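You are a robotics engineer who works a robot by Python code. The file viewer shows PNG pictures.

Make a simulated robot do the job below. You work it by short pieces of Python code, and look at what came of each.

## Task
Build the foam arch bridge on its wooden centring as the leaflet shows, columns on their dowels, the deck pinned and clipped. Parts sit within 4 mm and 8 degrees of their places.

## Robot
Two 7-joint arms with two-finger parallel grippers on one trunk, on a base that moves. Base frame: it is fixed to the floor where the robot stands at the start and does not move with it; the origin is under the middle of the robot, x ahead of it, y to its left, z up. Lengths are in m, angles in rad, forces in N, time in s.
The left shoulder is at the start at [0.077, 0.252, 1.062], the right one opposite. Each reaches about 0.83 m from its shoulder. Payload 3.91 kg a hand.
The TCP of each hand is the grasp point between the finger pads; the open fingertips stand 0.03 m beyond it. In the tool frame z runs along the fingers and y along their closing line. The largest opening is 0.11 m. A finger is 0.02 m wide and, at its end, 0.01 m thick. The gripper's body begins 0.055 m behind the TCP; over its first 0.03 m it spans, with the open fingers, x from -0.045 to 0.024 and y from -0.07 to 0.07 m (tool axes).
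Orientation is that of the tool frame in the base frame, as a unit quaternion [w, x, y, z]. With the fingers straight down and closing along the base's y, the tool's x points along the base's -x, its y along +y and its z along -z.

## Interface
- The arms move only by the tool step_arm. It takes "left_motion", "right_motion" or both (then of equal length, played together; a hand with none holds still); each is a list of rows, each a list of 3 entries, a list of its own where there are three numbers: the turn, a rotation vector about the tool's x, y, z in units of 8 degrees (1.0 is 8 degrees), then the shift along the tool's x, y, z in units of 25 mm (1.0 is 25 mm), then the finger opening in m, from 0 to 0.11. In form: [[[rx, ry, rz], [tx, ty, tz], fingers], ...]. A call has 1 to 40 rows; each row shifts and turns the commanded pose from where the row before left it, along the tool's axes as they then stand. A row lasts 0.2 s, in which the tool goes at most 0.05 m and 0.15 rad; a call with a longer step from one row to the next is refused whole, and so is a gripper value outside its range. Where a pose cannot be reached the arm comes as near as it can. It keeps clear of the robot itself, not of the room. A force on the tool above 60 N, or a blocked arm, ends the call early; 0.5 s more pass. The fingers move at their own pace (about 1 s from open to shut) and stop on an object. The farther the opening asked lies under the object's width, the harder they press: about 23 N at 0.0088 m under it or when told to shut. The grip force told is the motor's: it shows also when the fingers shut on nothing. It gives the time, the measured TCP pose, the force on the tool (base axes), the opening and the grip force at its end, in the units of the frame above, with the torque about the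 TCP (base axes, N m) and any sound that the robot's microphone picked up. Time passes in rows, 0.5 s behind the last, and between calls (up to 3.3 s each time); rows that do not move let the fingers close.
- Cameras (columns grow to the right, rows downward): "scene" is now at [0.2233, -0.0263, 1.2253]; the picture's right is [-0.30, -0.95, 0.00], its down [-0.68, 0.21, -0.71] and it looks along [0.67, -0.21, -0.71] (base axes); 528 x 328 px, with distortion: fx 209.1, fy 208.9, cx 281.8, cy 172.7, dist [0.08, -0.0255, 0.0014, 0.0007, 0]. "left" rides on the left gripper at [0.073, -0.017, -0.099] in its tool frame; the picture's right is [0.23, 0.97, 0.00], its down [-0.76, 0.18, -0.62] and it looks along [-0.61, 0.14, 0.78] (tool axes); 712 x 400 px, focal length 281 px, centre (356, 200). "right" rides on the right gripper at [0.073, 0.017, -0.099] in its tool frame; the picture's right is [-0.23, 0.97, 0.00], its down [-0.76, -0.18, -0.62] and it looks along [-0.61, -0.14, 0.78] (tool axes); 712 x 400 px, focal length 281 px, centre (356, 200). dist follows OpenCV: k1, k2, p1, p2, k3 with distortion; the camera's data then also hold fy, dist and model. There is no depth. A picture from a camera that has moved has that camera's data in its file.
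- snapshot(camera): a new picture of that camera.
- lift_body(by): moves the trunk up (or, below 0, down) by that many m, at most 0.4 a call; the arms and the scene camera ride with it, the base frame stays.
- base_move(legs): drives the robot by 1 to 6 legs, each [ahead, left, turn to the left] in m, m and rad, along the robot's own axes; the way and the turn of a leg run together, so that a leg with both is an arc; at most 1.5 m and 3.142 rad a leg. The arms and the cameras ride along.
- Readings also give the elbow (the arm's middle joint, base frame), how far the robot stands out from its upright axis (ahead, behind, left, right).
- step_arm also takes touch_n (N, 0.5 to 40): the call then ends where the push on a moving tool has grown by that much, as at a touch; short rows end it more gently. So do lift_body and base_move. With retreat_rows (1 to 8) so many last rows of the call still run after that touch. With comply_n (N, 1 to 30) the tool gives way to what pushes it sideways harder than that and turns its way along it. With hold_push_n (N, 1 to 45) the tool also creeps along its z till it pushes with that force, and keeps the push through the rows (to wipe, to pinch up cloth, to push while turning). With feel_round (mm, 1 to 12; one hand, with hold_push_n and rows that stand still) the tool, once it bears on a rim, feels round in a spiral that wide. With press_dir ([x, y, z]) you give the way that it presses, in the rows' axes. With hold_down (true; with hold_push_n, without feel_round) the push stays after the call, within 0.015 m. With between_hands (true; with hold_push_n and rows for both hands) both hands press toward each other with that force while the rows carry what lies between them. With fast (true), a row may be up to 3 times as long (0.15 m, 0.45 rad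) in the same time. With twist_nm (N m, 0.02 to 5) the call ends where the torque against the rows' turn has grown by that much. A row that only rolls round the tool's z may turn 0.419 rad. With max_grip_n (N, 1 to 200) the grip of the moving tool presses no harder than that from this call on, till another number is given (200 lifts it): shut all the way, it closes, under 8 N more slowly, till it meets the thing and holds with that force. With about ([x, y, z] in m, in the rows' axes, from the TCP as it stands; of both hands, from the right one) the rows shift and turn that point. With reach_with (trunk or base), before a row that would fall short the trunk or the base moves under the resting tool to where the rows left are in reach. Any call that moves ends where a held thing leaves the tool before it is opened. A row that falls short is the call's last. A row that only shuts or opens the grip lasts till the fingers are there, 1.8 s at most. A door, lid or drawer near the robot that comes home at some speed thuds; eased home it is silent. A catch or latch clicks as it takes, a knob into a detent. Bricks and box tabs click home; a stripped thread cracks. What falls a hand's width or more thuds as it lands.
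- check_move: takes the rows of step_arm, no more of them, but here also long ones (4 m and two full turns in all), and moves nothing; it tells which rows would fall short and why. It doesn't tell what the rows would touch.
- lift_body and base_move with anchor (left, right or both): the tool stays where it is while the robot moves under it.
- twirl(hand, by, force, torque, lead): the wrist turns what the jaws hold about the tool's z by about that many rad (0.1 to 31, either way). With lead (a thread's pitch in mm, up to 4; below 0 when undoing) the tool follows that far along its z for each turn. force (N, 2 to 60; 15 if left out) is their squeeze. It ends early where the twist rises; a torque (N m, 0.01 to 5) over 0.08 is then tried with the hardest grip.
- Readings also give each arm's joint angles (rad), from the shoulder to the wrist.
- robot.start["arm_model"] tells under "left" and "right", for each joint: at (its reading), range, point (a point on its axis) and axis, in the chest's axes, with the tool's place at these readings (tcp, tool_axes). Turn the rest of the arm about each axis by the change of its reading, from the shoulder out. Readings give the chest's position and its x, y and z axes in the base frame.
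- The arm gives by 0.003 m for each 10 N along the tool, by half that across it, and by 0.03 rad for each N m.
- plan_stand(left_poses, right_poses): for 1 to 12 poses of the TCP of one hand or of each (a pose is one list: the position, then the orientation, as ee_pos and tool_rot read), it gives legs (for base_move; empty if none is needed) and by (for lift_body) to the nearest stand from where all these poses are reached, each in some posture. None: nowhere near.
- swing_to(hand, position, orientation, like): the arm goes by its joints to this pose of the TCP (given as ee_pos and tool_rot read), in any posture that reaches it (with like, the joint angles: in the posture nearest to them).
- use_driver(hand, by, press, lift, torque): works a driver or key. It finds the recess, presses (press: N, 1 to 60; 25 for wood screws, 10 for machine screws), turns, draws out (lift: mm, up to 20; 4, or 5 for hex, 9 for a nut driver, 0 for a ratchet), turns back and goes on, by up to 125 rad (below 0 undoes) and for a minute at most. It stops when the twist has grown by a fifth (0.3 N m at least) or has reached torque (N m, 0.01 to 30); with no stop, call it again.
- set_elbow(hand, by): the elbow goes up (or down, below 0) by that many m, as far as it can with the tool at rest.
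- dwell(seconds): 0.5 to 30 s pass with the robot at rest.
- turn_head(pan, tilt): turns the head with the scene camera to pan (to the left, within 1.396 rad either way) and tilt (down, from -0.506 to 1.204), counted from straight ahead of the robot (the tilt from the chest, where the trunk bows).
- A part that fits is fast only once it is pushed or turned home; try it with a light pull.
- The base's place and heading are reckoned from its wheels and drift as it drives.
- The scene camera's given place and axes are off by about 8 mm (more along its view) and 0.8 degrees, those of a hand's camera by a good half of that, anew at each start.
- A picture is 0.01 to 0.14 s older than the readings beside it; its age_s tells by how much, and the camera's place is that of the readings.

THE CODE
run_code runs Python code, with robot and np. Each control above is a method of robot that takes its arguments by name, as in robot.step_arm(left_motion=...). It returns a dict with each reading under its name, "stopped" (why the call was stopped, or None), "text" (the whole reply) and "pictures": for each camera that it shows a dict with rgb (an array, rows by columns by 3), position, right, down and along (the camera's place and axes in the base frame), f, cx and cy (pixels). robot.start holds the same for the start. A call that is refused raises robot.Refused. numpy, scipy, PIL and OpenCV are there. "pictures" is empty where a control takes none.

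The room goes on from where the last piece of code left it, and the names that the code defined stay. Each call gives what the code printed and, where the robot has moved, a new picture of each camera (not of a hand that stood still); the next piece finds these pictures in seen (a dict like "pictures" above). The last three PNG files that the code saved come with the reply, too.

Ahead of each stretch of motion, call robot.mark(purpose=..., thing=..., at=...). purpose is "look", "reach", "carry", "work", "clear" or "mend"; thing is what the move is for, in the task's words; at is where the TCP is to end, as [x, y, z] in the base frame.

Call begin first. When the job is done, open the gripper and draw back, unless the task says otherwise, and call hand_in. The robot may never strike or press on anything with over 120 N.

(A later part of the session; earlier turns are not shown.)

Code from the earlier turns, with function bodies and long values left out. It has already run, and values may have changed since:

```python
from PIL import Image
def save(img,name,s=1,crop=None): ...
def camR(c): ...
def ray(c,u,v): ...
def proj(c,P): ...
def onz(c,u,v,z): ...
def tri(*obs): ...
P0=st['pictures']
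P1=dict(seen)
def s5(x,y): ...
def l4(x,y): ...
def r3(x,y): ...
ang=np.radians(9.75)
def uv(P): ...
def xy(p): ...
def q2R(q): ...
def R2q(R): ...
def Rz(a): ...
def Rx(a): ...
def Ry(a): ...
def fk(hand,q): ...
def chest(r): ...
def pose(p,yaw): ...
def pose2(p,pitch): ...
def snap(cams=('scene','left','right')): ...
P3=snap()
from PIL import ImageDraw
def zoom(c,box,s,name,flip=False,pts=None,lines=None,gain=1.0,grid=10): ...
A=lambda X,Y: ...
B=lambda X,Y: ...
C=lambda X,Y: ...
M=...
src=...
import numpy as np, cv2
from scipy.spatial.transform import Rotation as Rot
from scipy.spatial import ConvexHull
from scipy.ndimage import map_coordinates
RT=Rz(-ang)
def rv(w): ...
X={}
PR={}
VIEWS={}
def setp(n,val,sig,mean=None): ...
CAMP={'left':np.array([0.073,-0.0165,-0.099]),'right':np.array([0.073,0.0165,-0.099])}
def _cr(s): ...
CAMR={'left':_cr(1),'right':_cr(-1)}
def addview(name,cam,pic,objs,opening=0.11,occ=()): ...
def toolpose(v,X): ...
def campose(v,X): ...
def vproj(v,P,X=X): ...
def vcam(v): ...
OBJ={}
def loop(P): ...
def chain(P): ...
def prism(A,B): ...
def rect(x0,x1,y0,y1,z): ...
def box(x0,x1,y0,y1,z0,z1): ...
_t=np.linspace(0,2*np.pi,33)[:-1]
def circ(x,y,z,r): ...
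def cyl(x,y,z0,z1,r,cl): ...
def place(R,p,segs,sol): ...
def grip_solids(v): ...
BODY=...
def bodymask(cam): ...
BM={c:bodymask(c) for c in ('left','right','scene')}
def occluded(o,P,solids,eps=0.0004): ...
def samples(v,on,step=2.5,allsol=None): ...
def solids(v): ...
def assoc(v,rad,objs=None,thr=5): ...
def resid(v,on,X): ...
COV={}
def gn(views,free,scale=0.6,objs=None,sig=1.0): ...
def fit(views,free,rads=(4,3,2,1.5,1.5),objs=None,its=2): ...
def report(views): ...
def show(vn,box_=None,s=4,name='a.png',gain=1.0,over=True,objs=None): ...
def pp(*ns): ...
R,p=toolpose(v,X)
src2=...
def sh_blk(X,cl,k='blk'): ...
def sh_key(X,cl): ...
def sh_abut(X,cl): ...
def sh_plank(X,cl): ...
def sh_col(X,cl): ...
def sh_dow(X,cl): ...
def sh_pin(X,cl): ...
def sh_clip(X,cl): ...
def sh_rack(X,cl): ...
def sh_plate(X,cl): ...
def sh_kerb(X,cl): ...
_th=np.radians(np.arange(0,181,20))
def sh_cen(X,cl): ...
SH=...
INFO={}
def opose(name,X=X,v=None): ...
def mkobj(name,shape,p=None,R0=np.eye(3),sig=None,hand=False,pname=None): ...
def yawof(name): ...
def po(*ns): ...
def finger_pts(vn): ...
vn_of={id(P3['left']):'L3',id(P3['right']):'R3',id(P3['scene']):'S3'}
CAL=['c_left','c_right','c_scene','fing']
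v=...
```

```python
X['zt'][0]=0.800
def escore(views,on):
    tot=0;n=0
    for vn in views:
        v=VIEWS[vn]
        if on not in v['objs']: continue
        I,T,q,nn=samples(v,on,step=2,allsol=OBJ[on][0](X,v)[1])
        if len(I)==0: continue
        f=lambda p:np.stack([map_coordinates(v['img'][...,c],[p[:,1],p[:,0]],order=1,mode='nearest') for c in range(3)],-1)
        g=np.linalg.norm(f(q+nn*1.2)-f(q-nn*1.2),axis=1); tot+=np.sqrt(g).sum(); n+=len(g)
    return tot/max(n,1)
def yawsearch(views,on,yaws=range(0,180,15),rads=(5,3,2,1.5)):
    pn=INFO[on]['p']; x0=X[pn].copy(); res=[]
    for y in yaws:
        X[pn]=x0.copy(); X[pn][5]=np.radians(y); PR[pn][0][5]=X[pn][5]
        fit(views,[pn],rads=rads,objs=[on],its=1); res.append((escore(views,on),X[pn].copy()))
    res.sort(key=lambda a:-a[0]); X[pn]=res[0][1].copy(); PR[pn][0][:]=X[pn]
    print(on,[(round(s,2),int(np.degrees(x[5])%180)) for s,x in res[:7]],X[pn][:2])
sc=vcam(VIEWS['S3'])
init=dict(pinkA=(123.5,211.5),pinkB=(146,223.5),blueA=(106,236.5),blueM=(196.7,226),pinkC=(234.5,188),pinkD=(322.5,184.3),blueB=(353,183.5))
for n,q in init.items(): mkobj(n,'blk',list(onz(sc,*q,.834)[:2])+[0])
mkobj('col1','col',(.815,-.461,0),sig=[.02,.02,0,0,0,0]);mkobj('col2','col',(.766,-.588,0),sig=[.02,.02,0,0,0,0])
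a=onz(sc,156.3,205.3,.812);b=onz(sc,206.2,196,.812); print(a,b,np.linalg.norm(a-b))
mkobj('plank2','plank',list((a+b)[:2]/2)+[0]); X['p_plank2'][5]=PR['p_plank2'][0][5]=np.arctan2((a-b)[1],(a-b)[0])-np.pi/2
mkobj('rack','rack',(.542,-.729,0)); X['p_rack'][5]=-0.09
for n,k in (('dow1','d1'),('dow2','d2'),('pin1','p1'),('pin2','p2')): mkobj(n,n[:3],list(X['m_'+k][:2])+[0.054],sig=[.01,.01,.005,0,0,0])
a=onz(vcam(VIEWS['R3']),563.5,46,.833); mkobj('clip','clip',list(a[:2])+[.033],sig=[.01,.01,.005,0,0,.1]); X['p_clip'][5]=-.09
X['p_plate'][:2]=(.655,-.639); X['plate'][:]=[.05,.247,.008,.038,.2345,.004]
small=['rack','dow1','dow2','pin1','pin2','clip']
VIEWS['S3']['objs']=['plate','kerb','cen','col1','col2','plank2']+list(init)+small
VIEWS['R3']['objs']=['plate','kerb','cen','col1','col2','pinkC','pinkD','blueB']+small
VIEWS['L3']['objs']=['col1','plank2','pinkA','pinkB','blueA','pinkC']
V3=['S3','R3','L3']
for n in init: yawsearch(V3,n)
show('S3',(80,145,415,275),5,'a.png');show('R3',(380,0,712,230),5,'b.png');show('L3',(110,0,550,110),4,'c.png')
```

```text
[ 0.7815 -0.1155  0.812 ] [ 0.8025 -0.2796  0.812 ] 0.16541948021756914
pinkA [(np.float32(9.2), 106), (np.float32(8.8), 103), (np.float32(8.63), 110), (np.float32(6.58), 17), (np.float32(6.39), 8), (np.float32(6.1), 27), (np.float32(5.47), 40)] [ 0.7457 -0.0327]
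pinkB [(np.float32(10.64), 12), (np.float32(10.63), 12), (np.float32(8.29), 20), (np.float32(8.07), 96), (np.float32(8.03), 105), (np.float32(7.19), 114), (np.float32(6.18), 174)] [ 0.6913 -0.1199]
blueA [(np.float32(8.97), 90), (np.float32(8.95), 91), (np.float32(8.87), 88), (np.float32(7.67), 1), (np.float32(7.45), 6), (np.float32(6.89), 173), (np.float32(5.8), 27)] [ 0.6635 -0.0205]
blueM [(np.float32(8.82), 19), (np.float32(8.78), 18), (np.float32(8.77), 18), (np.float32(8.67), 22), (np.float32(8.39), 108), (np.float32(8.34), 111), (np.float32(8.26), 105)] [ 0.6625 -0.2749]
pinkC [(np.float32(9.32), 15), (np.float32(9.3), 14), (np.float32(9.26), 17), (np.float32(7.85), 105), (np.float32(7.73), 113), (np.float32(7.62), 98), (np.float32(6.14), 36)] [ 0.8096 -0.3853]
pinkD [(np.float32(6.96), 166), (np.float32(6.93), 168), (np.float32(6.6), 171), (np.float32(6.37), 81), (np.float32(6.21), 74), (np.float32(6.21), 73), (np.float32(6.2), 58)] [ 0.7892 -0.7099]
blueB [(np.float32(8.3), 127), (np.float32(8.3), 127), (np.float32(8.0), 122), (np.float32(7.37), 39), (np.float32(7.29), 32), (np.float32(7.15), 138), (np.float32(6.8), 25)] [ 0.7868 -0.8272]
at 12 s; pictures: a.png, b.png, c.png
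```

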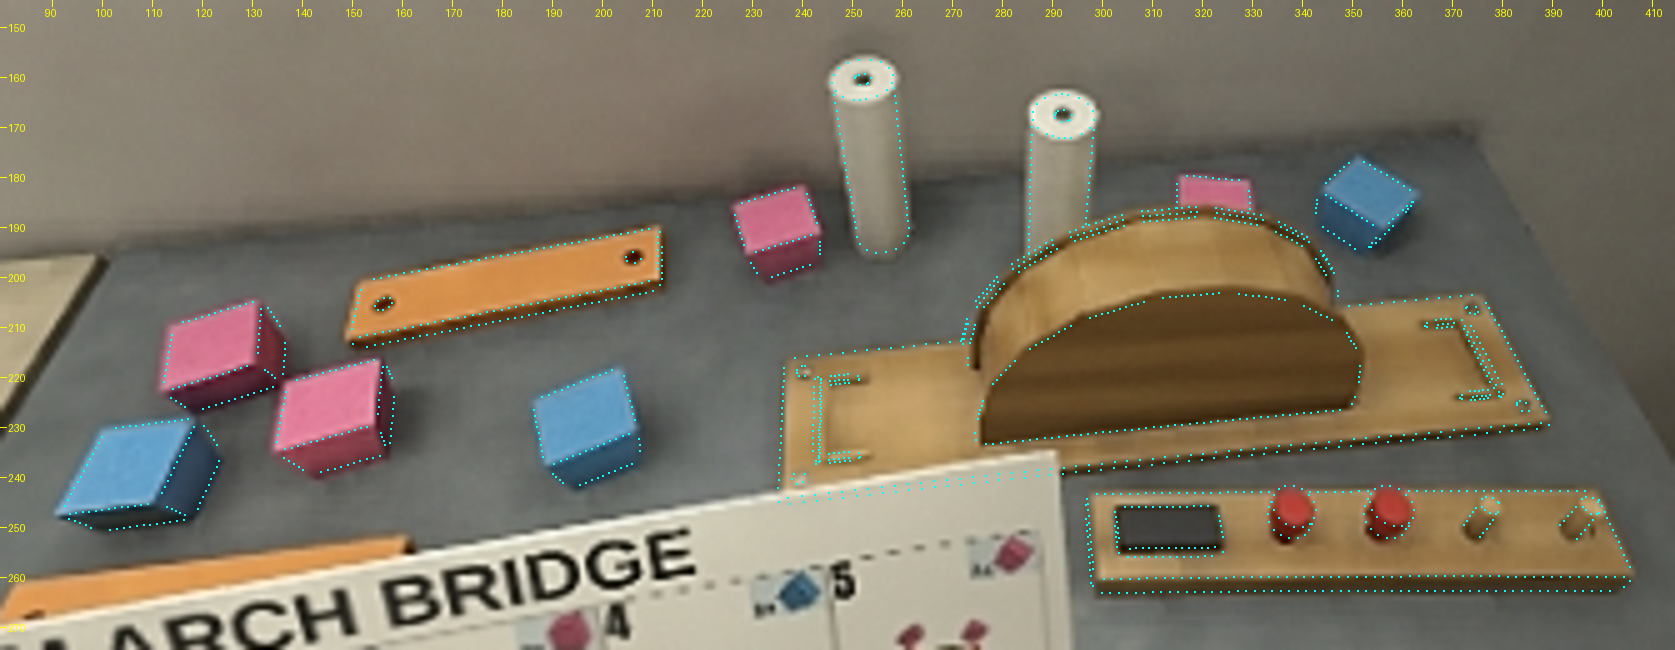

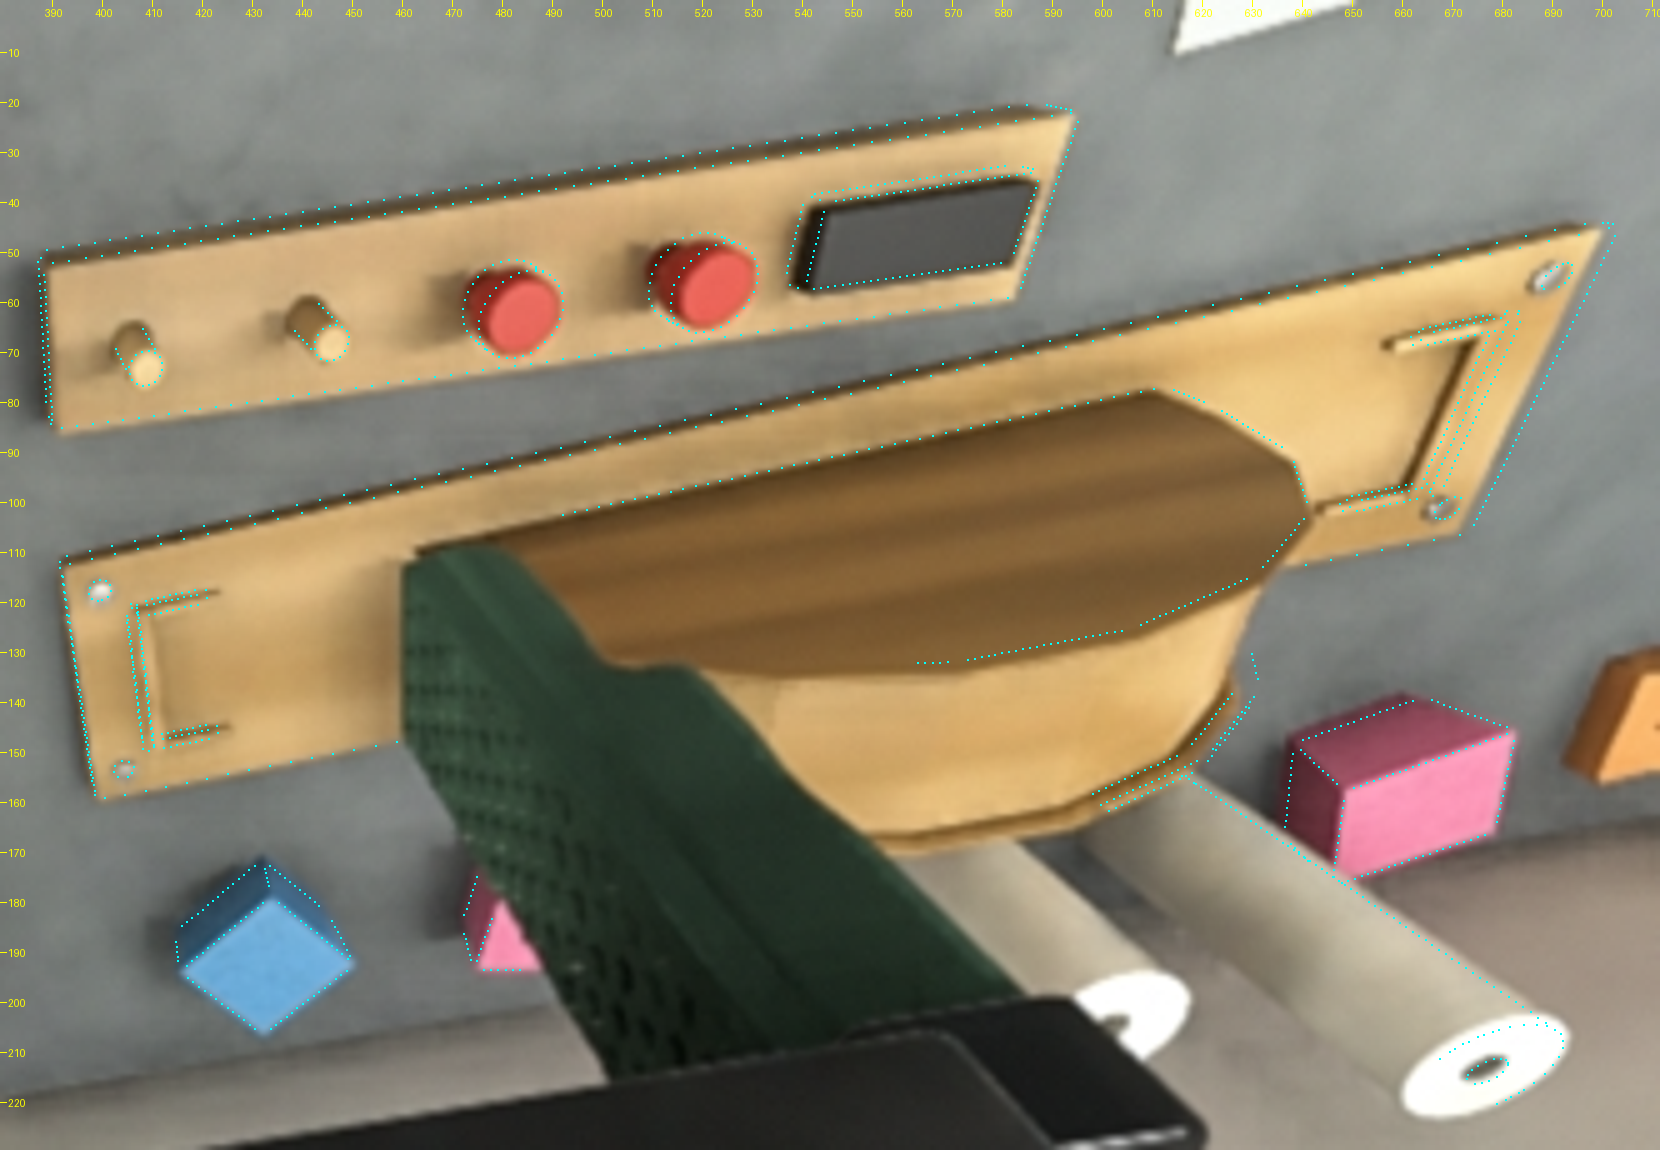

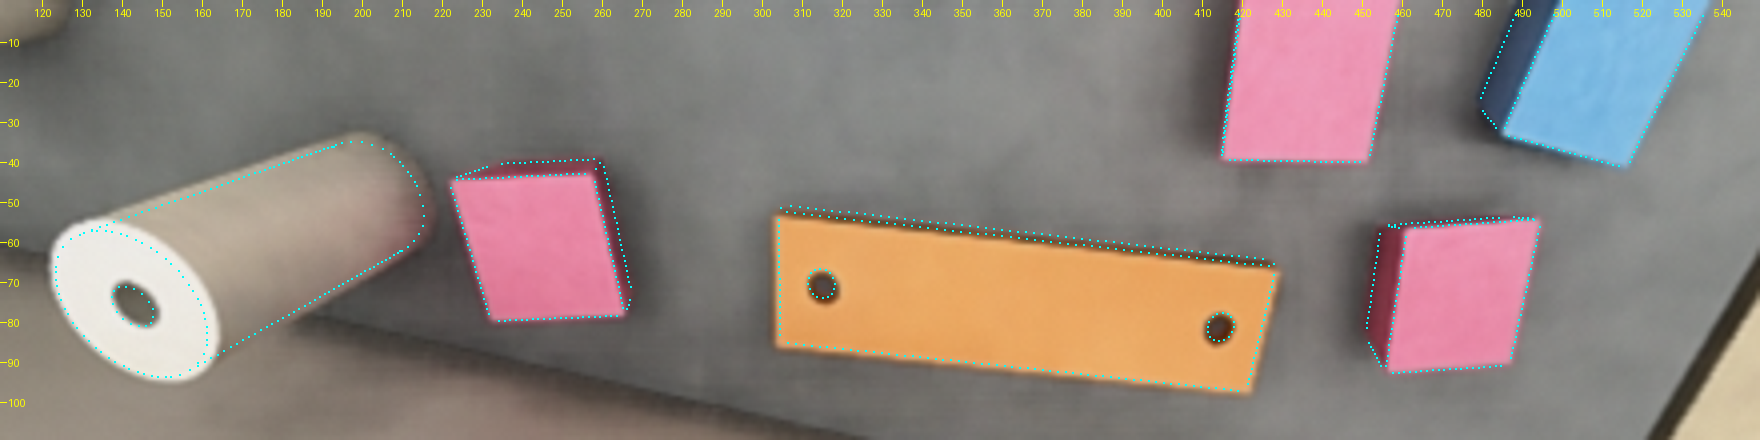

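```python
def toolpose(v,X):
    d=X['v_'+v['name']]; R,p=v['Rt']@rv(d[3:]), v['pt']+d[:3]
    if v.get('base'):
        b=X[v['base']]; B=rv([0,0,b[2]]); c=np.array([.2,-.48,0]); return B@R,B@(p-c)+c+np.array([b[0],b[1],0])
    return R,p
exec(src[src.index('def gn('):src.index('def fit(')].replace("base=['v_'+vn,'c_'+v['cam']]","base=['v_'+vn,'c_'+v['cam']]+([v['base']] if v.get('base') else [])"))
for v in VIEWS.values(): v['pts']=v['pts'][:1] if v['cam']!='scene' else []
SHP=['zt','blk','plank','col','dow','pin','clip','rack','plate','kerb','cen']
def poses(views): return list(dict.fromkeys(INFO[o]['p'] for vn in views for o in VIEWS[vn]['objs']))
vs=lambda views:['v_'+a for a in views]
fit(V3,CAL+SHP+poses(V3)+vs(V3),rads=(3,2.5,2,1.5,1.2))
pp(*CAL,*SHP); report(V3)
setp('b0',[0.0,0.0,0.0],[.02,.02,.03])
for n,c,P in (('S0','scene',P0),('L0','left',P0),('R0','right',P0),('S1','scene',P1),('L1','left',P1),('R1','right',P1)):
    addview(n,c,P[c],[])['base']='b0'
# tie points
def tie(vn,q,fn): VIEWS[vn]['pts'].append((fn,[],np.array([q]),1.0))
Pp=lambda n,l:(lambda R,p:R@np.array(l)+p)(*opose(n))
h1=Pp('plank2',(0,X['plank'][4],X['plank'][2])); c1=Pp('col1',(0,0,X['col'][1])); c2=Pp('col2',(0,0,X['col'][1])); d2=Pp('dow2',(0,0,0))
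tie('L1',l4(888,356),lambda X:h1);tie('S1',s5(485,325),lambda X:h1);tie('S1',s5(661,127),lambda X:c1);tie('S1',s5(813,117),lambda X:c2);tie('S0',(306.7,74.3),lambda X:c1);tie('R1',r3(1335,48),lambda X:d2);tie('S1',s5(1205,275),lambda X:d2)
V0=['S0','L0','R0','S1','L1','R1']
for i in range(3): gn(V0,['b0'])
pp('b0')
for vn in V0: VIEWS[vn]['pts']=[]
s1=vcam(VIEWS['S1'])
mkobj('yellow','key',list(onz(s1,*s5(280,915),.834)[:2])+[0]); mkobj('blueR','blk',list(onz(s1,*s5(1300,420),.834)[:2])+[0])
X['key'][:]=X['blk']; PR['key'][0][:]=X['blk']
def from4(c,q,z): return np.array([onz(c,*a,z) for a in q])
for n,q,hq in (('greenL',[(332,645),(403,675),(320,808),(244,778)],(305,747)),('greenR',[(1118,440),(1193,448),(1200,555),(1112,540)],(1158,511))):
    Q=from4(s1,[s5(*a) for a in q],.823); hh=onz(s1,*s5(*hq),.823); m=Q.mean(0); d=(Q[2]+Q[3]-Q[0]-Q[1])/2
    print(n,m,np.linalg.norm(d),np.linalg.norm(Q[0]-Q[1]),np.linalg.norm(hh-m))
    mkobj(n,'abut',list(m[:2])+[0]); X['p_'+n][5]=PR['p_'+n][0][5]=np.arctan2(d[1],d[0])-np.pi/2
l1=vcam(VIEWS['L1']); a=onz(l1,*l4(378,838),.811);b=onz(l1,*l4(825,866),.811)
mkobj('plank1','plank',list((a+b)[:2]/2)+[0]); X['p_plank1'][5]=PR['p_plank1'][0][5]=np.arctan2((a-b)[1],(a-b)[0])-np.pi/2
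# leaflet as an occluder
LF=np.array([uv(tri((P0['scene'],233,128),(P1['scene'],*s5(402,427)))[0]),uv(tri((P0['scene'],434,68),(P1['scene'],*s5(1032,190)))[0]),uv([0.4198,-0.4804,0.8]),uv([0.3274,-0.0675,0.8])])
s0=vcam(VIEWS['S0']);s3=vcam(VIEWS['S3'])
LF=np.array([tri((s0,233,128),(s1,*s5(402,427)),(s3,27.7,278.3))[0],tri((s0,434,68),(s1,*s5(1032,190)),(s3,291,235))[0],onz(s0,437,203,.8),onz(s0,287.5,296.5,.8)]); print(LF)
OBJ['leaf']=(lambda X,v:(loop(LF),[np.concatenate([LF+[-.003,0,.003],LF+[.004,0,0]])]),[])
for vn in V0+V3: VIEWS[vn]['occ']=['leaf']
for vn in ('S0','S1'): VIEWS[vn]['objs']=['yellow','blueR','greenL','greenR','plank1','plank2','pinkA','pinkB','blueA','col1','col2']
VIEWS['S1']['objs']+=['pinkC','rack','dow1','dow2','pin2']
VIEWS['L0']['objs']=['plank1','plank2','pinkB','blueA']; VIEWS['L1']['objs']=['plank1','plank2','pinkB','blueA','blueM','pinkC','plate']
VIEWS['R0']['objs']=['greenR']; VIEWS['R1']['objs']=['greenR','greenL']+small
for n in ('yellow','blueR'): yawsearch(['S0','S1'],n)
SHP+=['key','abut']; VA=V0+V3
fit(V0,['b0','key','abut']+['p_'+n for n in ('yellow','blueR','greenL','greenR','plank1')],rads=(4,3,2))
fit(VA,CAL+SHP+poses(VA)+vs(VA)+['b0'],rads=(2.5,2,1.5,1.2))
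pp(*CAL,*SHP,'b0'); report(VA); po(*[n for n in INFO if n not in('kerb','cen')])
show('S0',(150,60,528,328),4,'a.png');show('R3',(380,0,712,230),5,'b.png');show('L1',(0,0,300,200),5,'c.png')
```

```text
c_left [  -0.2    1.1   -3.2    3.5   -9.1    6.5    0.  -500. ] +- [0.8 0.3 1.4 2.1 1.9 1.2 0.  0. ]
c_right [  -2.3    1.6   -0.9   -4.6   -1.     1.     0.  -500. ] +- [0.8 0.3 1.4 2.  1.7 1.2 0.  0. ]
c_scene [  -1.6    4.7    6.8    7.7    1.3   -2.5    0.  -500. ] +- [2.2 2.2 1.9 4.  3.5 3.1 0.  0. ]
fing [  9.3  54.7  30.1  22.2 -61.6  24.9  45.3] +- [0.1 0.6 0.5 0.5 1.1 0.4 0.6]
zt [795.4] +- [2.1]
blk [19.8 26.9 38.7 25. ] +- [0.3 0.2 0.6 0.2]
plank [ 25.1 102.2  14.7  82.7 -82.6   6.2] +- [0.2 0.5 0.9 0.7 0.7 0.3]
col [ 22.1 164.1   6. ] +- [0.1 0.7 0.2]
dow [ 4.9 50. ] +- [0.3 0. ]
pin [10.5 22.   5.  30. ] +- [0.2 1.5 1.  0. ]
clip [12.5 30.3  9.1] +- [0.3 0.5 1.6]
rack [ 25.2 150.7  24.9] +- [0.1 0.5 0.8]
plate [ 50.5 245.7  10.8  37.8 235.9   4.3] +- [0.3 0.5 0.6 0.5 0.7 0.4]
kerb [ 28.2 221.4 197.1   0.1   1. ] +- [0.3 0.5 1.9 0.3 0.4]
cen [122.1  39.8 -29.4  19.2   0.6   6.8] +- [0.7 1.1 0.3 0.7 0.6 1. ]
S3 pinkA:43/0.11 pinkB:44/0.12 blueA:51/0.14 blueM:35/0.07 pinkC:27/0.10 pinkD:12/0.17 blueB:34/0.19 plate:160/0.22 kerb:88/0.33 cen:172/0.16 col1:62/0.12 col2:52/0.11 plank2:103/0.12 rack:144/0.10 dow1:12/0.26 dow2:16/0.41 pin1:27/0.27 pin2:27/0.13 clip:36/0.14 dv [ 0.   0.  -0.2  0.7  0.1 -0.2]
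R3 pinkC:70/0.20 pinkD:15/0.10 blueB:58/0.13 plate:255/0.13 kerb:185/0.23 cen:143/0.12 col1:71/0.26 rack:226/0.10 dow1:22/0.31 dow2:20/0.22 pin1:53/0.28 pin2:54/0.25 clip:73/0.69 dv [-0.1  0.  -0.1  0.1  0.  -0.8]
L3 pinkA:87/0.15 pinkB:57/0.07 blueA:55/0.06 pinkC:76/0.11 col1:119/0.11 plank2:204/0.13 dv [ 0.1 -0.   0.1  0.2  0.1 -0.3]
b0 [-1.   3.  -5.1] +- [1.6 3.4 5.7]
greenL [ 0.4752 -0.0364  0.823 ] 0.09574097420780893 0.055102724840180584 0.018809070967859356
greenR [ 0.3779 -0.6447  0.823 ] 0.10889088761037397 0.0543702337813867 0.017804574446564882
[[ 0.4664 -0.1149  1.0582]
 [ 0.4844 -0.5376  1.06  ]
 [ 0.3304 -0.539   0.8   ]
 [ 0.3144 -0.1227  0.8   ]]
yellow [(np.float32(10.09), 157), (np.float32(10.03), 160), (np.float32(7.6), 64), (np.float32(7.54), 73), (np.float32(7.42), 170), (np.float32(6.69), 140), (np.float32(6.67), 83)] [0.371  0.0167]
blueR [(np.float32(8.78), 57), (np.float32(8.78), 57), (np.float32(8.77), 58), (np.float32(8.17), 147), (np.float32(8.11), 142), (np.float32(7.95), 47), (np.float32(7.88), 153)] [ 0.3779 -0.798 ]
c_left [  -0.2    1.2   -3.2    3.9   -9.4    7.2    0.  -500. ] +- [0.8 0.3 1.4 1.5 1.4 1.  0.  0. ]
c_right [  -2.4    1.6   -1.    -3.6   -0.9    0.5    0.  -500. ] +- [0.8 0.3 1.3 1.5 1.4 1.  0.  0. ]
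c_scene [   0.6    3.9    8.1    7.1   -0.4   -1.9    0.  -500. ] +- [1.4 1.3 1.5 2.3 2.2 1.9 0.  0. ]
fing [  9.3  54.7  30.1  22.1 -61.6  24.8  45.3] +- [0.1 0.6 0.5 0.5 1.  0.3 0.6]
zt [795.6] +- [1.7]
blk [19.9 26.9 39.  25. ] +- [0.2 0.1 0.3 0.1]
plank [ 25.  102.3  15.   82.7 -82.7   6.3] +- [0.1 0.2 0.3 0.3 0.3 0.1]
col [ 22.1 164.1   5.9] +- [0.1 0.5 0.2]
dow [ 5. 50.] +- [0.2 0. ]
pin [10.5 24.2  5.1 30. ] +- [0.2 1.1 1.  0. ]
clip [11.9 29.8 10. ] +- [0.3 0.4 1.1]
rack [ 25.2 150.4  25. ] +- [0.1 0.4 0.5]
plate [ 50.4 245.5  10.8  37.9 235.5   4.1] +- [0.2 0.4 0.3 0.4 0.6 0.3]
kerb [ 28.2 221.1 196.5   0.1   1.2] +- [0.3 0.4 1.9 0.3 0.4]
cen [122.1  39.7 -29.2  19.5  -0.1   7.1] +- [0.7 1.  0.3 0.7 0.5 0.9]
key [18.5 29.4 42.  25.4] +- [1.1 0.3 3.  0.3]
abut [25.1 49.9 28.9 19.8  5.8] +- [0.2 0.3 0.5 0.5 0.3]
b0 [ 0.2 -1.4  1. ] +- [1.  1.3 1.5]
S0 yellow:83/0.07 blueR:55/0.06 greenL:105/0.10 greenR:68/0.12 plank1:113/0.11 plank2:41/0.12 pinkA:39/0.08 pinkB:44/0.14 blueA:50/0.13 col1:53/0.22 col2:41/0.22 dv [ 0.2 -0.4 -0.4  0.1  0.2 -0.1]
L0 plank1:297/0.10 plank2:80/0.09 pinkB:91/0.09 blueA:55/0.15 dv [-0.2  0.6 -0.1 -0.4 -0.5  1. ]
R0 greenR:93/0.19 dv [ 0.2  0.   0.1  0.1 -0.6 -0.3]
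S1 yellow:43/0.22 blueR:35/0.09 greenL:66/0.10 greenR:51/0.11 plank1:72/0.09 plank2:76/0.09 pinkA:28/0.10 pinkB:30/0.17 blueA:31/0.08 col1:51/0.19 col2:47/0.17 pinkC:22/0.08 rack:42/0.11 dow1:8/0.40 dow2:8/0.26 pin2:19/0.25 dv [ 0.1 -0.1 -0.   0.4  0.1 -0.1]
L1 plank1:227/0.16 plank2:58/0.16 pinkB:80/0.15 blueA:81/0.13 blueM:85/0.08 pinkC:77/0.15 plate:77/0.11 dv [ 0.2 -0.5 -0.1 -0.3  0.2 -0.8]
R1 greenR:95/0.11 greenL:39/0.09 rack:127/0.07 dow1:3/0.01 dow2:1/0.35 pin1:12/0.37 pin2:6/0.83 clip:42/0.20 dv [-0.3  0.  -0.1  0.4  2.  -0.2]
S3 pinkA:42/0.11 pinkB:45/0.11 blueA:51/0.13 blueM:35/0.07 pinkC:27/0.11 pinkD:12/0.21 blueB:34/0.18 plate:149/0.20 kerb:86/0.32 cen:172/0.16 col1:62/0.12 col2:52/0.13 plank2:103/0.11 rack:145/0.12 dow1:14/0.20 dow2:15/0.30 pin1:27/0.23 pin2:27/0.18 clip:36/0.13 dv [-0.4  0.3  0.2  0.1 -0.3 -0. ]
R3 pinkC:71/0.21 pinkD:15/0.08 blueB:58/0.13 plate:253/0.12 kerb:188/0.27 cen:144/0.11 col1:71/0.26 rack:225/0.09 dow1:22/0.34 dow2:20/0.18 pin1:53/0.25 pin2:53/0.22 clip:74/0.14 dv [ 0.   0.  -0.1  0.2 -0.9 -0.8]
L3 pinkA:87/0.16 pinkB:57/0.08 blueA:55/0.06 pinkC:74/0.12 col1:119/0.11 plank2:204/0.11 dv [ 0.  -0.1  0.4  0.4  0.1  0.3]
plate [ 0.6566 -0.6395  0.7956] rot [0.  0.  0.2] sd [1.  0.6 0.  0.  0.  1.5]
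pinkA [ 0.7451 -0.0335  0.7956] rot [  0.    0.  106.8] sd [ 1.1  1.   0.   0.   0.  11.9]
pinkB [ 0.691  -0.1206  0.7956] rot [ 0.   0.  12.4] sd [1.1 0.8 0.  0.  0.  6.2]
blueA [ 0.6634 -0.0211  0.7956] rot [ 0.  0. 91.] sd [1.1 0.9 0.  0.  0.  7.1]
blueM [ 0.6625 -0.2763  0.7956] rot [ 0.   0.  18.8] sd [ 1.   0.8  0.   0.   0.  10.7]
pinkC [ 0.809  -0.3856  0.7956] rot [ 0.   0.  15.7] sd [1.1 0.8 0.  0.  0.  9. ]
pinkD [ 0.788  -0.7095  0.7956] rot [  0.    0.  169.5] sd [ 2.   1.1  0.   0.   0.  69.4]
blueB [ 0.7867 -0.8268  0.7956] rot [  0.    0.  127.5] sd [ 1.3  0.8  0.   0.   0.  22. ]
col1 [ 0.814  -0.4611  0.7956] rot [0. 0. 0.] sd [1.1 0.7 0.  0.  0.  0. ]
col2 [ 0.7671 -0.5872  0.7956] rot [0. 0. 0.] sd [1.3 0.9 0.  0.  0.  0. ]
plank2 [ 0.7936 -0.1974  0.7956] rot [0.  0.  7.5] sd [1.1 0.8 0.  0.  0.  2.4]
rack [ 0.5434 -0.7288  0.7956] rot [ 0.   0.  -4.9] sd [0.9 0.6 0.  0.  0.  1.6]
dow1 [ 0.5374 -0.7987  0.8518] rot [0. 0. 0.] sd [1.1 0.8 1.8 0.  0.  0. ]
dow2 [ 0.5327 -0.8538  0.8515] rot [0. 0. 0.] sd [1.2 0.8 2.  0.  0.  0. ]
pin1 [ 0.5471 -0.6887  0.8536] rot [0. 0. 0.] sd [1.  0.7 1.2 0.  0.  0. ]
pin2 [ 0.5424 -0.7436  0.8539] rot [0. 0. 0.] sd [1.  0.7 1.1 0.  0.  0. ]
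clip [ 0.5527 -0.6205  0.8327] rot [ 0.   0.  -4.9] sd [ 1.   0.7  0.8  0.   0.  12.5]
yellow [0.369  0.0118 0.7956] rot [  0.    0.  158.9] sd [ 1.8  1.3  0.   0.   0.  10.8]
blueR [ 0.3816 -0.7998  0.7956] rot [ 0.   0.  58.2] sd [ 1.2  1.4  0.   0.   0.  24.9]
greenL [ 0.4772 -0.0398  0.7956] rot [ 0.   0.  42.5] sd [1.2 1.  0.  0.  0.  8. ]
greenR [ 0.3803 -0.6484  0.7956] rot [ 0.   0.  44.9] sd [1.  0.9 0.  0.  0.  5.9]
plank1 [ 0.5857 -0.078   0.7956] rot [ 0.   0.  -0.2] sd [1.1 0.9 0.  0.  0.  2. ]
at 12 s; pictures: a.png, b.png, c.png
```

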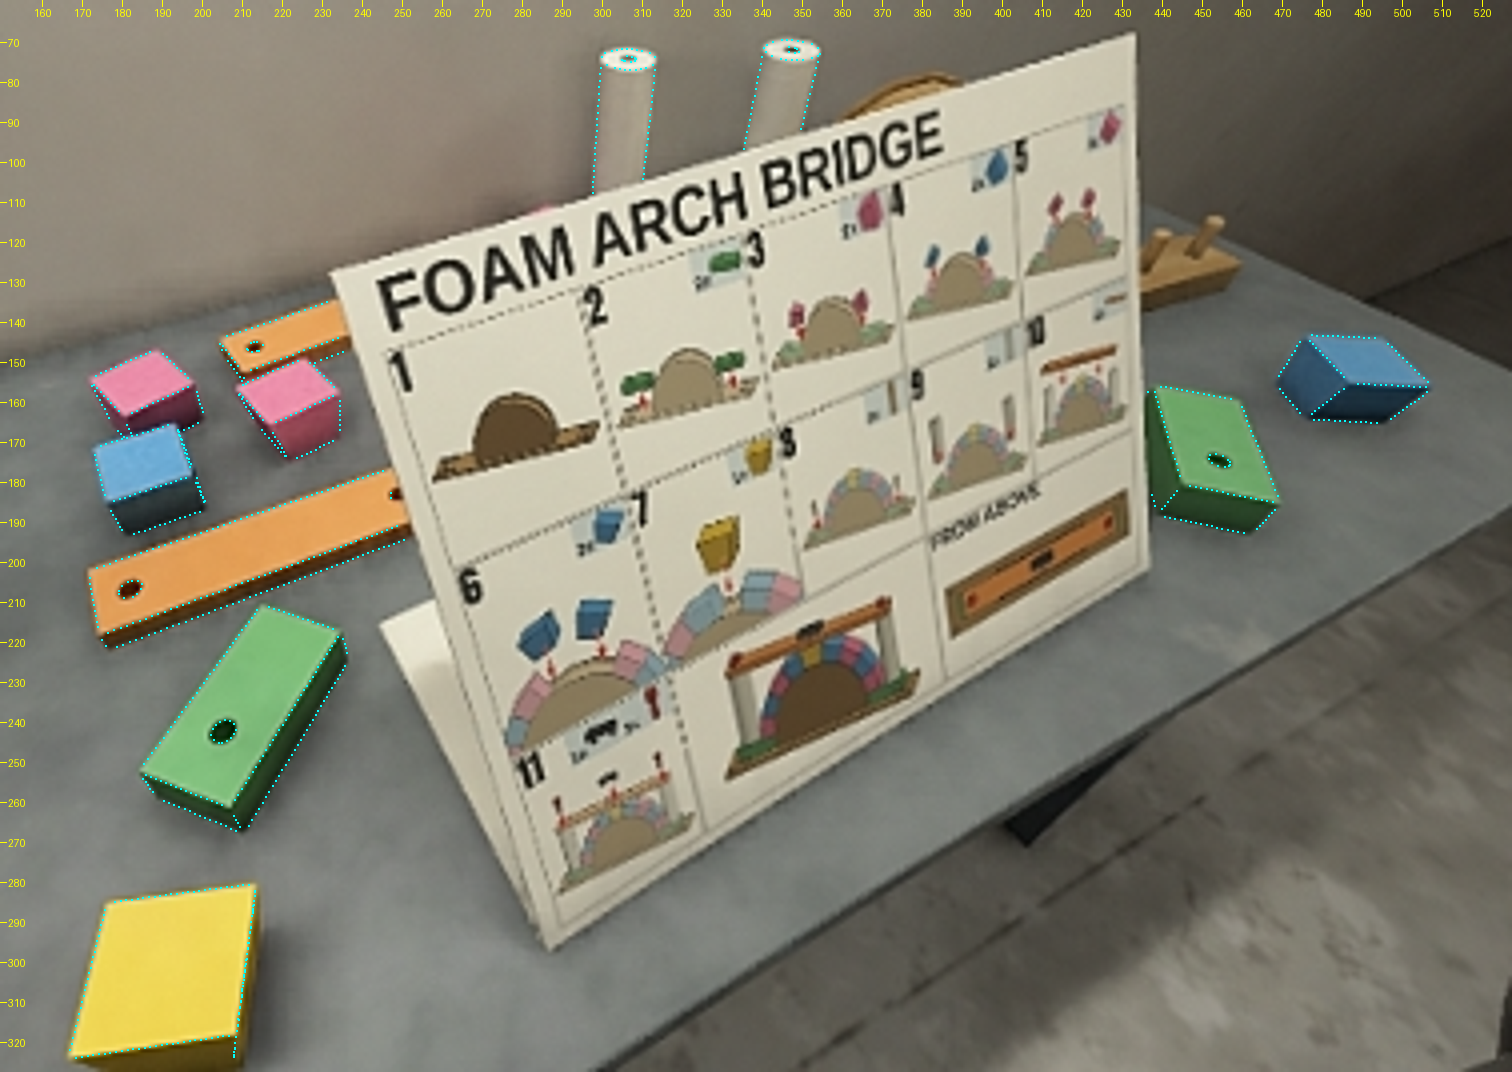

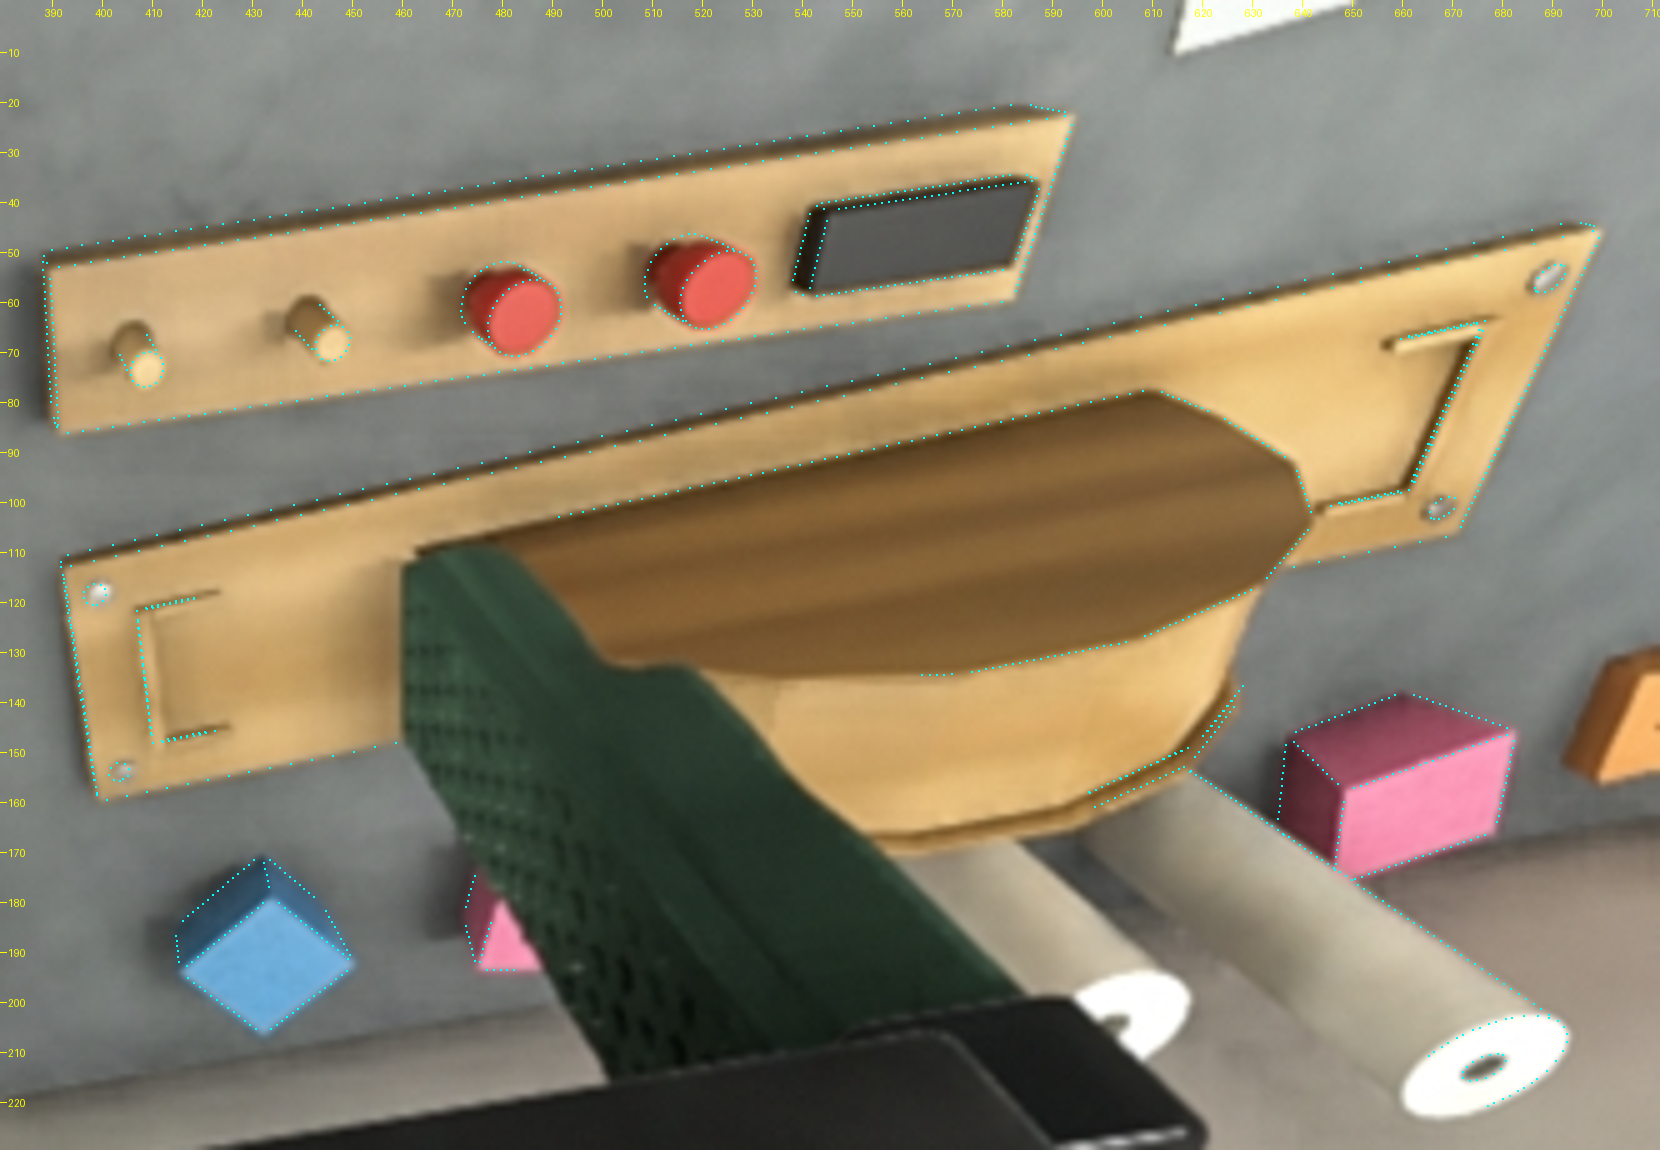

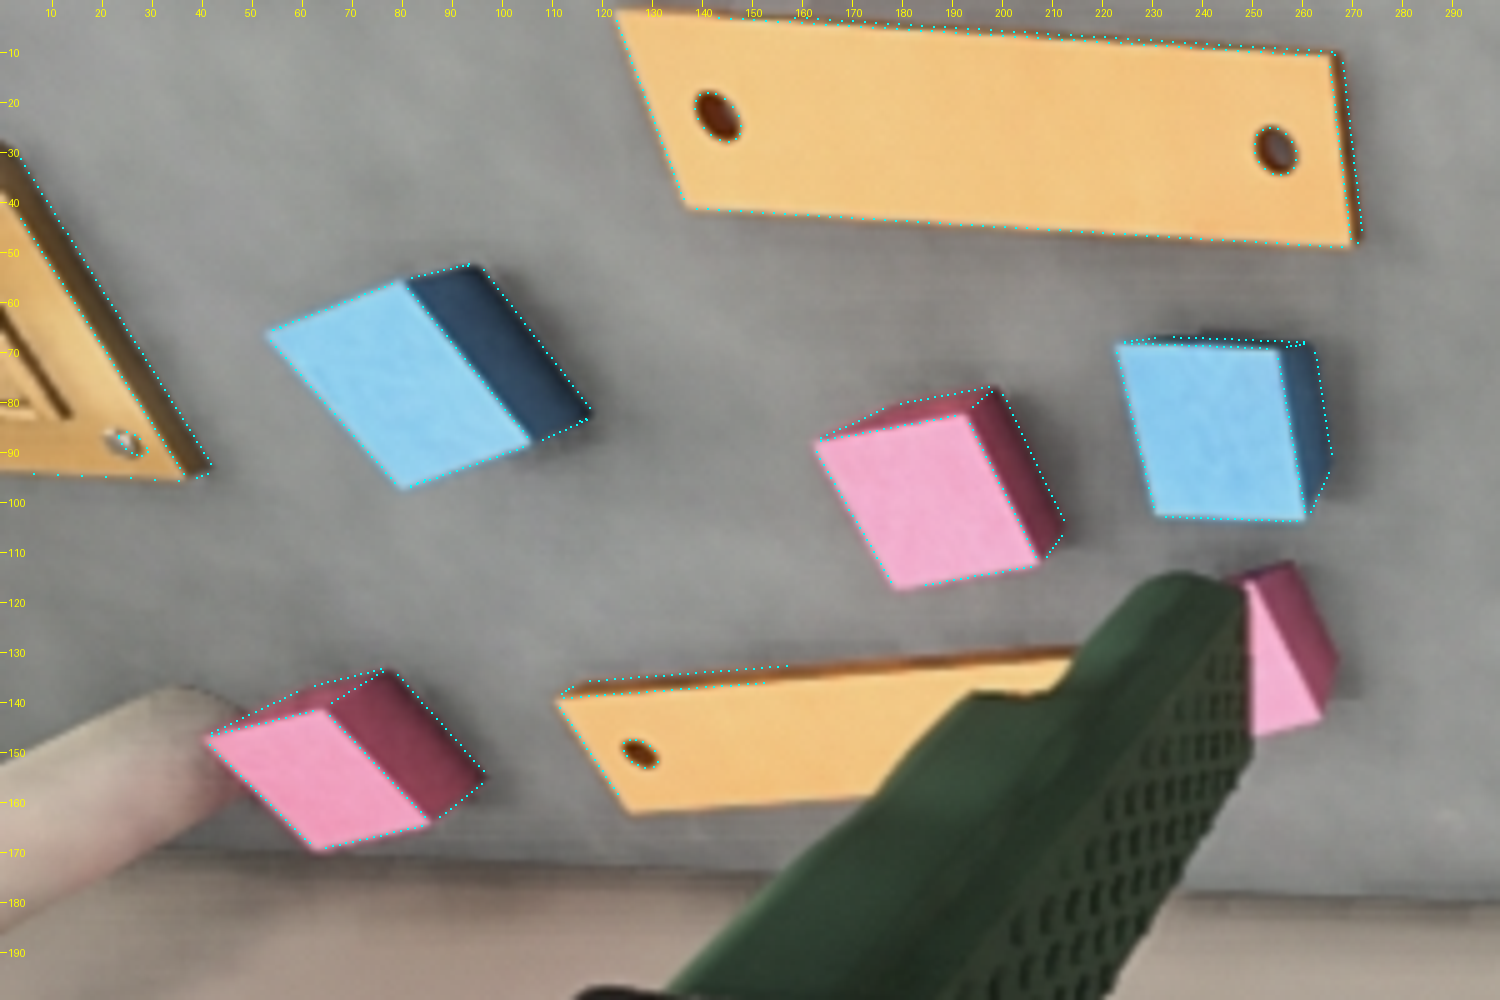

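```python
def sh_cen(X,cl):
    R,zc,wi,wo,Rc=X['cen']; h=X['plate'][2]
    def poly(a,R): return np.array([[a,R,h]]+[[a,R*np.cos(t),zc+R*np.sin(t)] for t in _th]+[[a,-R,h]])
    segs=[];sol=[]
    for s in (1,-1):
        segs+=[loop(poly(s*wo,Rc)),chain(poly(s*wi,Rc)),chain(poly(s*wi,R))]; sol.append(np.concatenate([poly(s*wo,Rc),poly(s*wi,Rc)]))
        segs.append(np.array([[[-wi,s*R,h],[wi,s*R,h]]]))
    sol.append(np.concatenate([poly(wo,R),poly(-wo,R)]))
    return segs,sol
SH['cen']=(sh_cen,['cen','plate'])
setp('cen',[.115,.04,.026,.0295,.122],[.001,.002,.001,.001,.002])
setp('kerb',[.026,.2165,.193,.004,.004],[.001,.001,.004,.001,.001])
setp('key',[.020,.029,.051,.025],[.002,.002,.005,.001]); X['p_yellow'][:2]=onz(vcam(VIEWS['S1']),*s5(280,915),.847)[:2]
fit(['S0','S1'],['key','p_yellow'],rads=(4,3,2),objs=['yellow'])
fit(VA,CAL+SHP+poses(VA)+vs(VA)+['b0'],rads=(1.5,1.2,1.0))
pp(*CAL,*SHP,'b0'); po('plate','yellow')
show('S1',(190,250,240,300),14,'a.png');show('R3',(380,30,712,180),5,'b.png');show('S3',(225,175,400,250),9,'c.png')
```

```text
c_left [  -0.3    1.2   -3.2    4.2   -9.8    7.5    0.  -500. ] +- [0.8 0.3 1.4 1.4 1.3 1.  0.  0. ]
c_right [  -2.5    1.5   -1.    -3.3   -0.6    0.5    0.  -500. ] +- [0.8 0.3 1.3 1.5 1.4 1.  0.  0. ]
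c_scene [   0.3    3.4    8.2    6.3   -0.1   -1.8    0.  -500. ] +- [1.3 1.3 1.5 2.2 2.2 1.9 0.  0. ]
fing [  9.3  54.7  30.1  22.2 -61.7  24.8  45.1] +- [0.1 0.6 0.5 0.5 1.  0.3 0.6]
zt [795.8] +- [1.7]
blk [19.9 26.9 39.  25. ] +- [0.2 0.1 0.3 0.1]
plank [ 25.  102.2  15.   82.6 -82.6   6.3] +- [0.1 0.2 0.3 0.3 0.3 0.1]
col [ 22.  164.    5.9] +- [0.1 0.4 0.2]
dow [ 5. 50.] +- [0.2 0. ]
pin [10.5 24.5  5.1 30. ] +- [0.2 1.1 1.  0. ]
clip [11.6 29.7 11.5] +- [0.2 0.3 1. ]
rack [ 25.2 150.3  25. ] +- [0.1 0.4 0.5]
plate [ 50.  245.4  10.8  37.7 235.1   3.8] +- [0.2 0.4 0.3 0.5 0.6 0.4]
kerb [ 25.8 217.1 191.    4.    5. ] +- [0.3 0.4 0.6 0.4 0.4]
cen [115.1  39.7  27.9  28.7 121.8] +- [0.6 0.7 0.3 0.2 0.5]
key [16.8 29.  48.2 25. ] +- [1.  0.3 2.7 0.3]
abut [25.1 49.9 28.9 19.8  5.8] +- [0.2 0.3 0.5 0.5 0.3]
b0 [ 0.3 -1.4  0.7] +- [0.9 1.2 1.5]
plate [ 0.6558 -0.6393  0.7958] rot [0.  0.  0.2] sd [1.  0.6 0.  0.  0.  1.5]
yellow [0.3667 0.0108 0.7958] rot [  0.   0. 159.] sd [ 1.7  1.2  0.   0.   0.  10.9]
at 12 s; pictures: a.png, b.png, c.png
```

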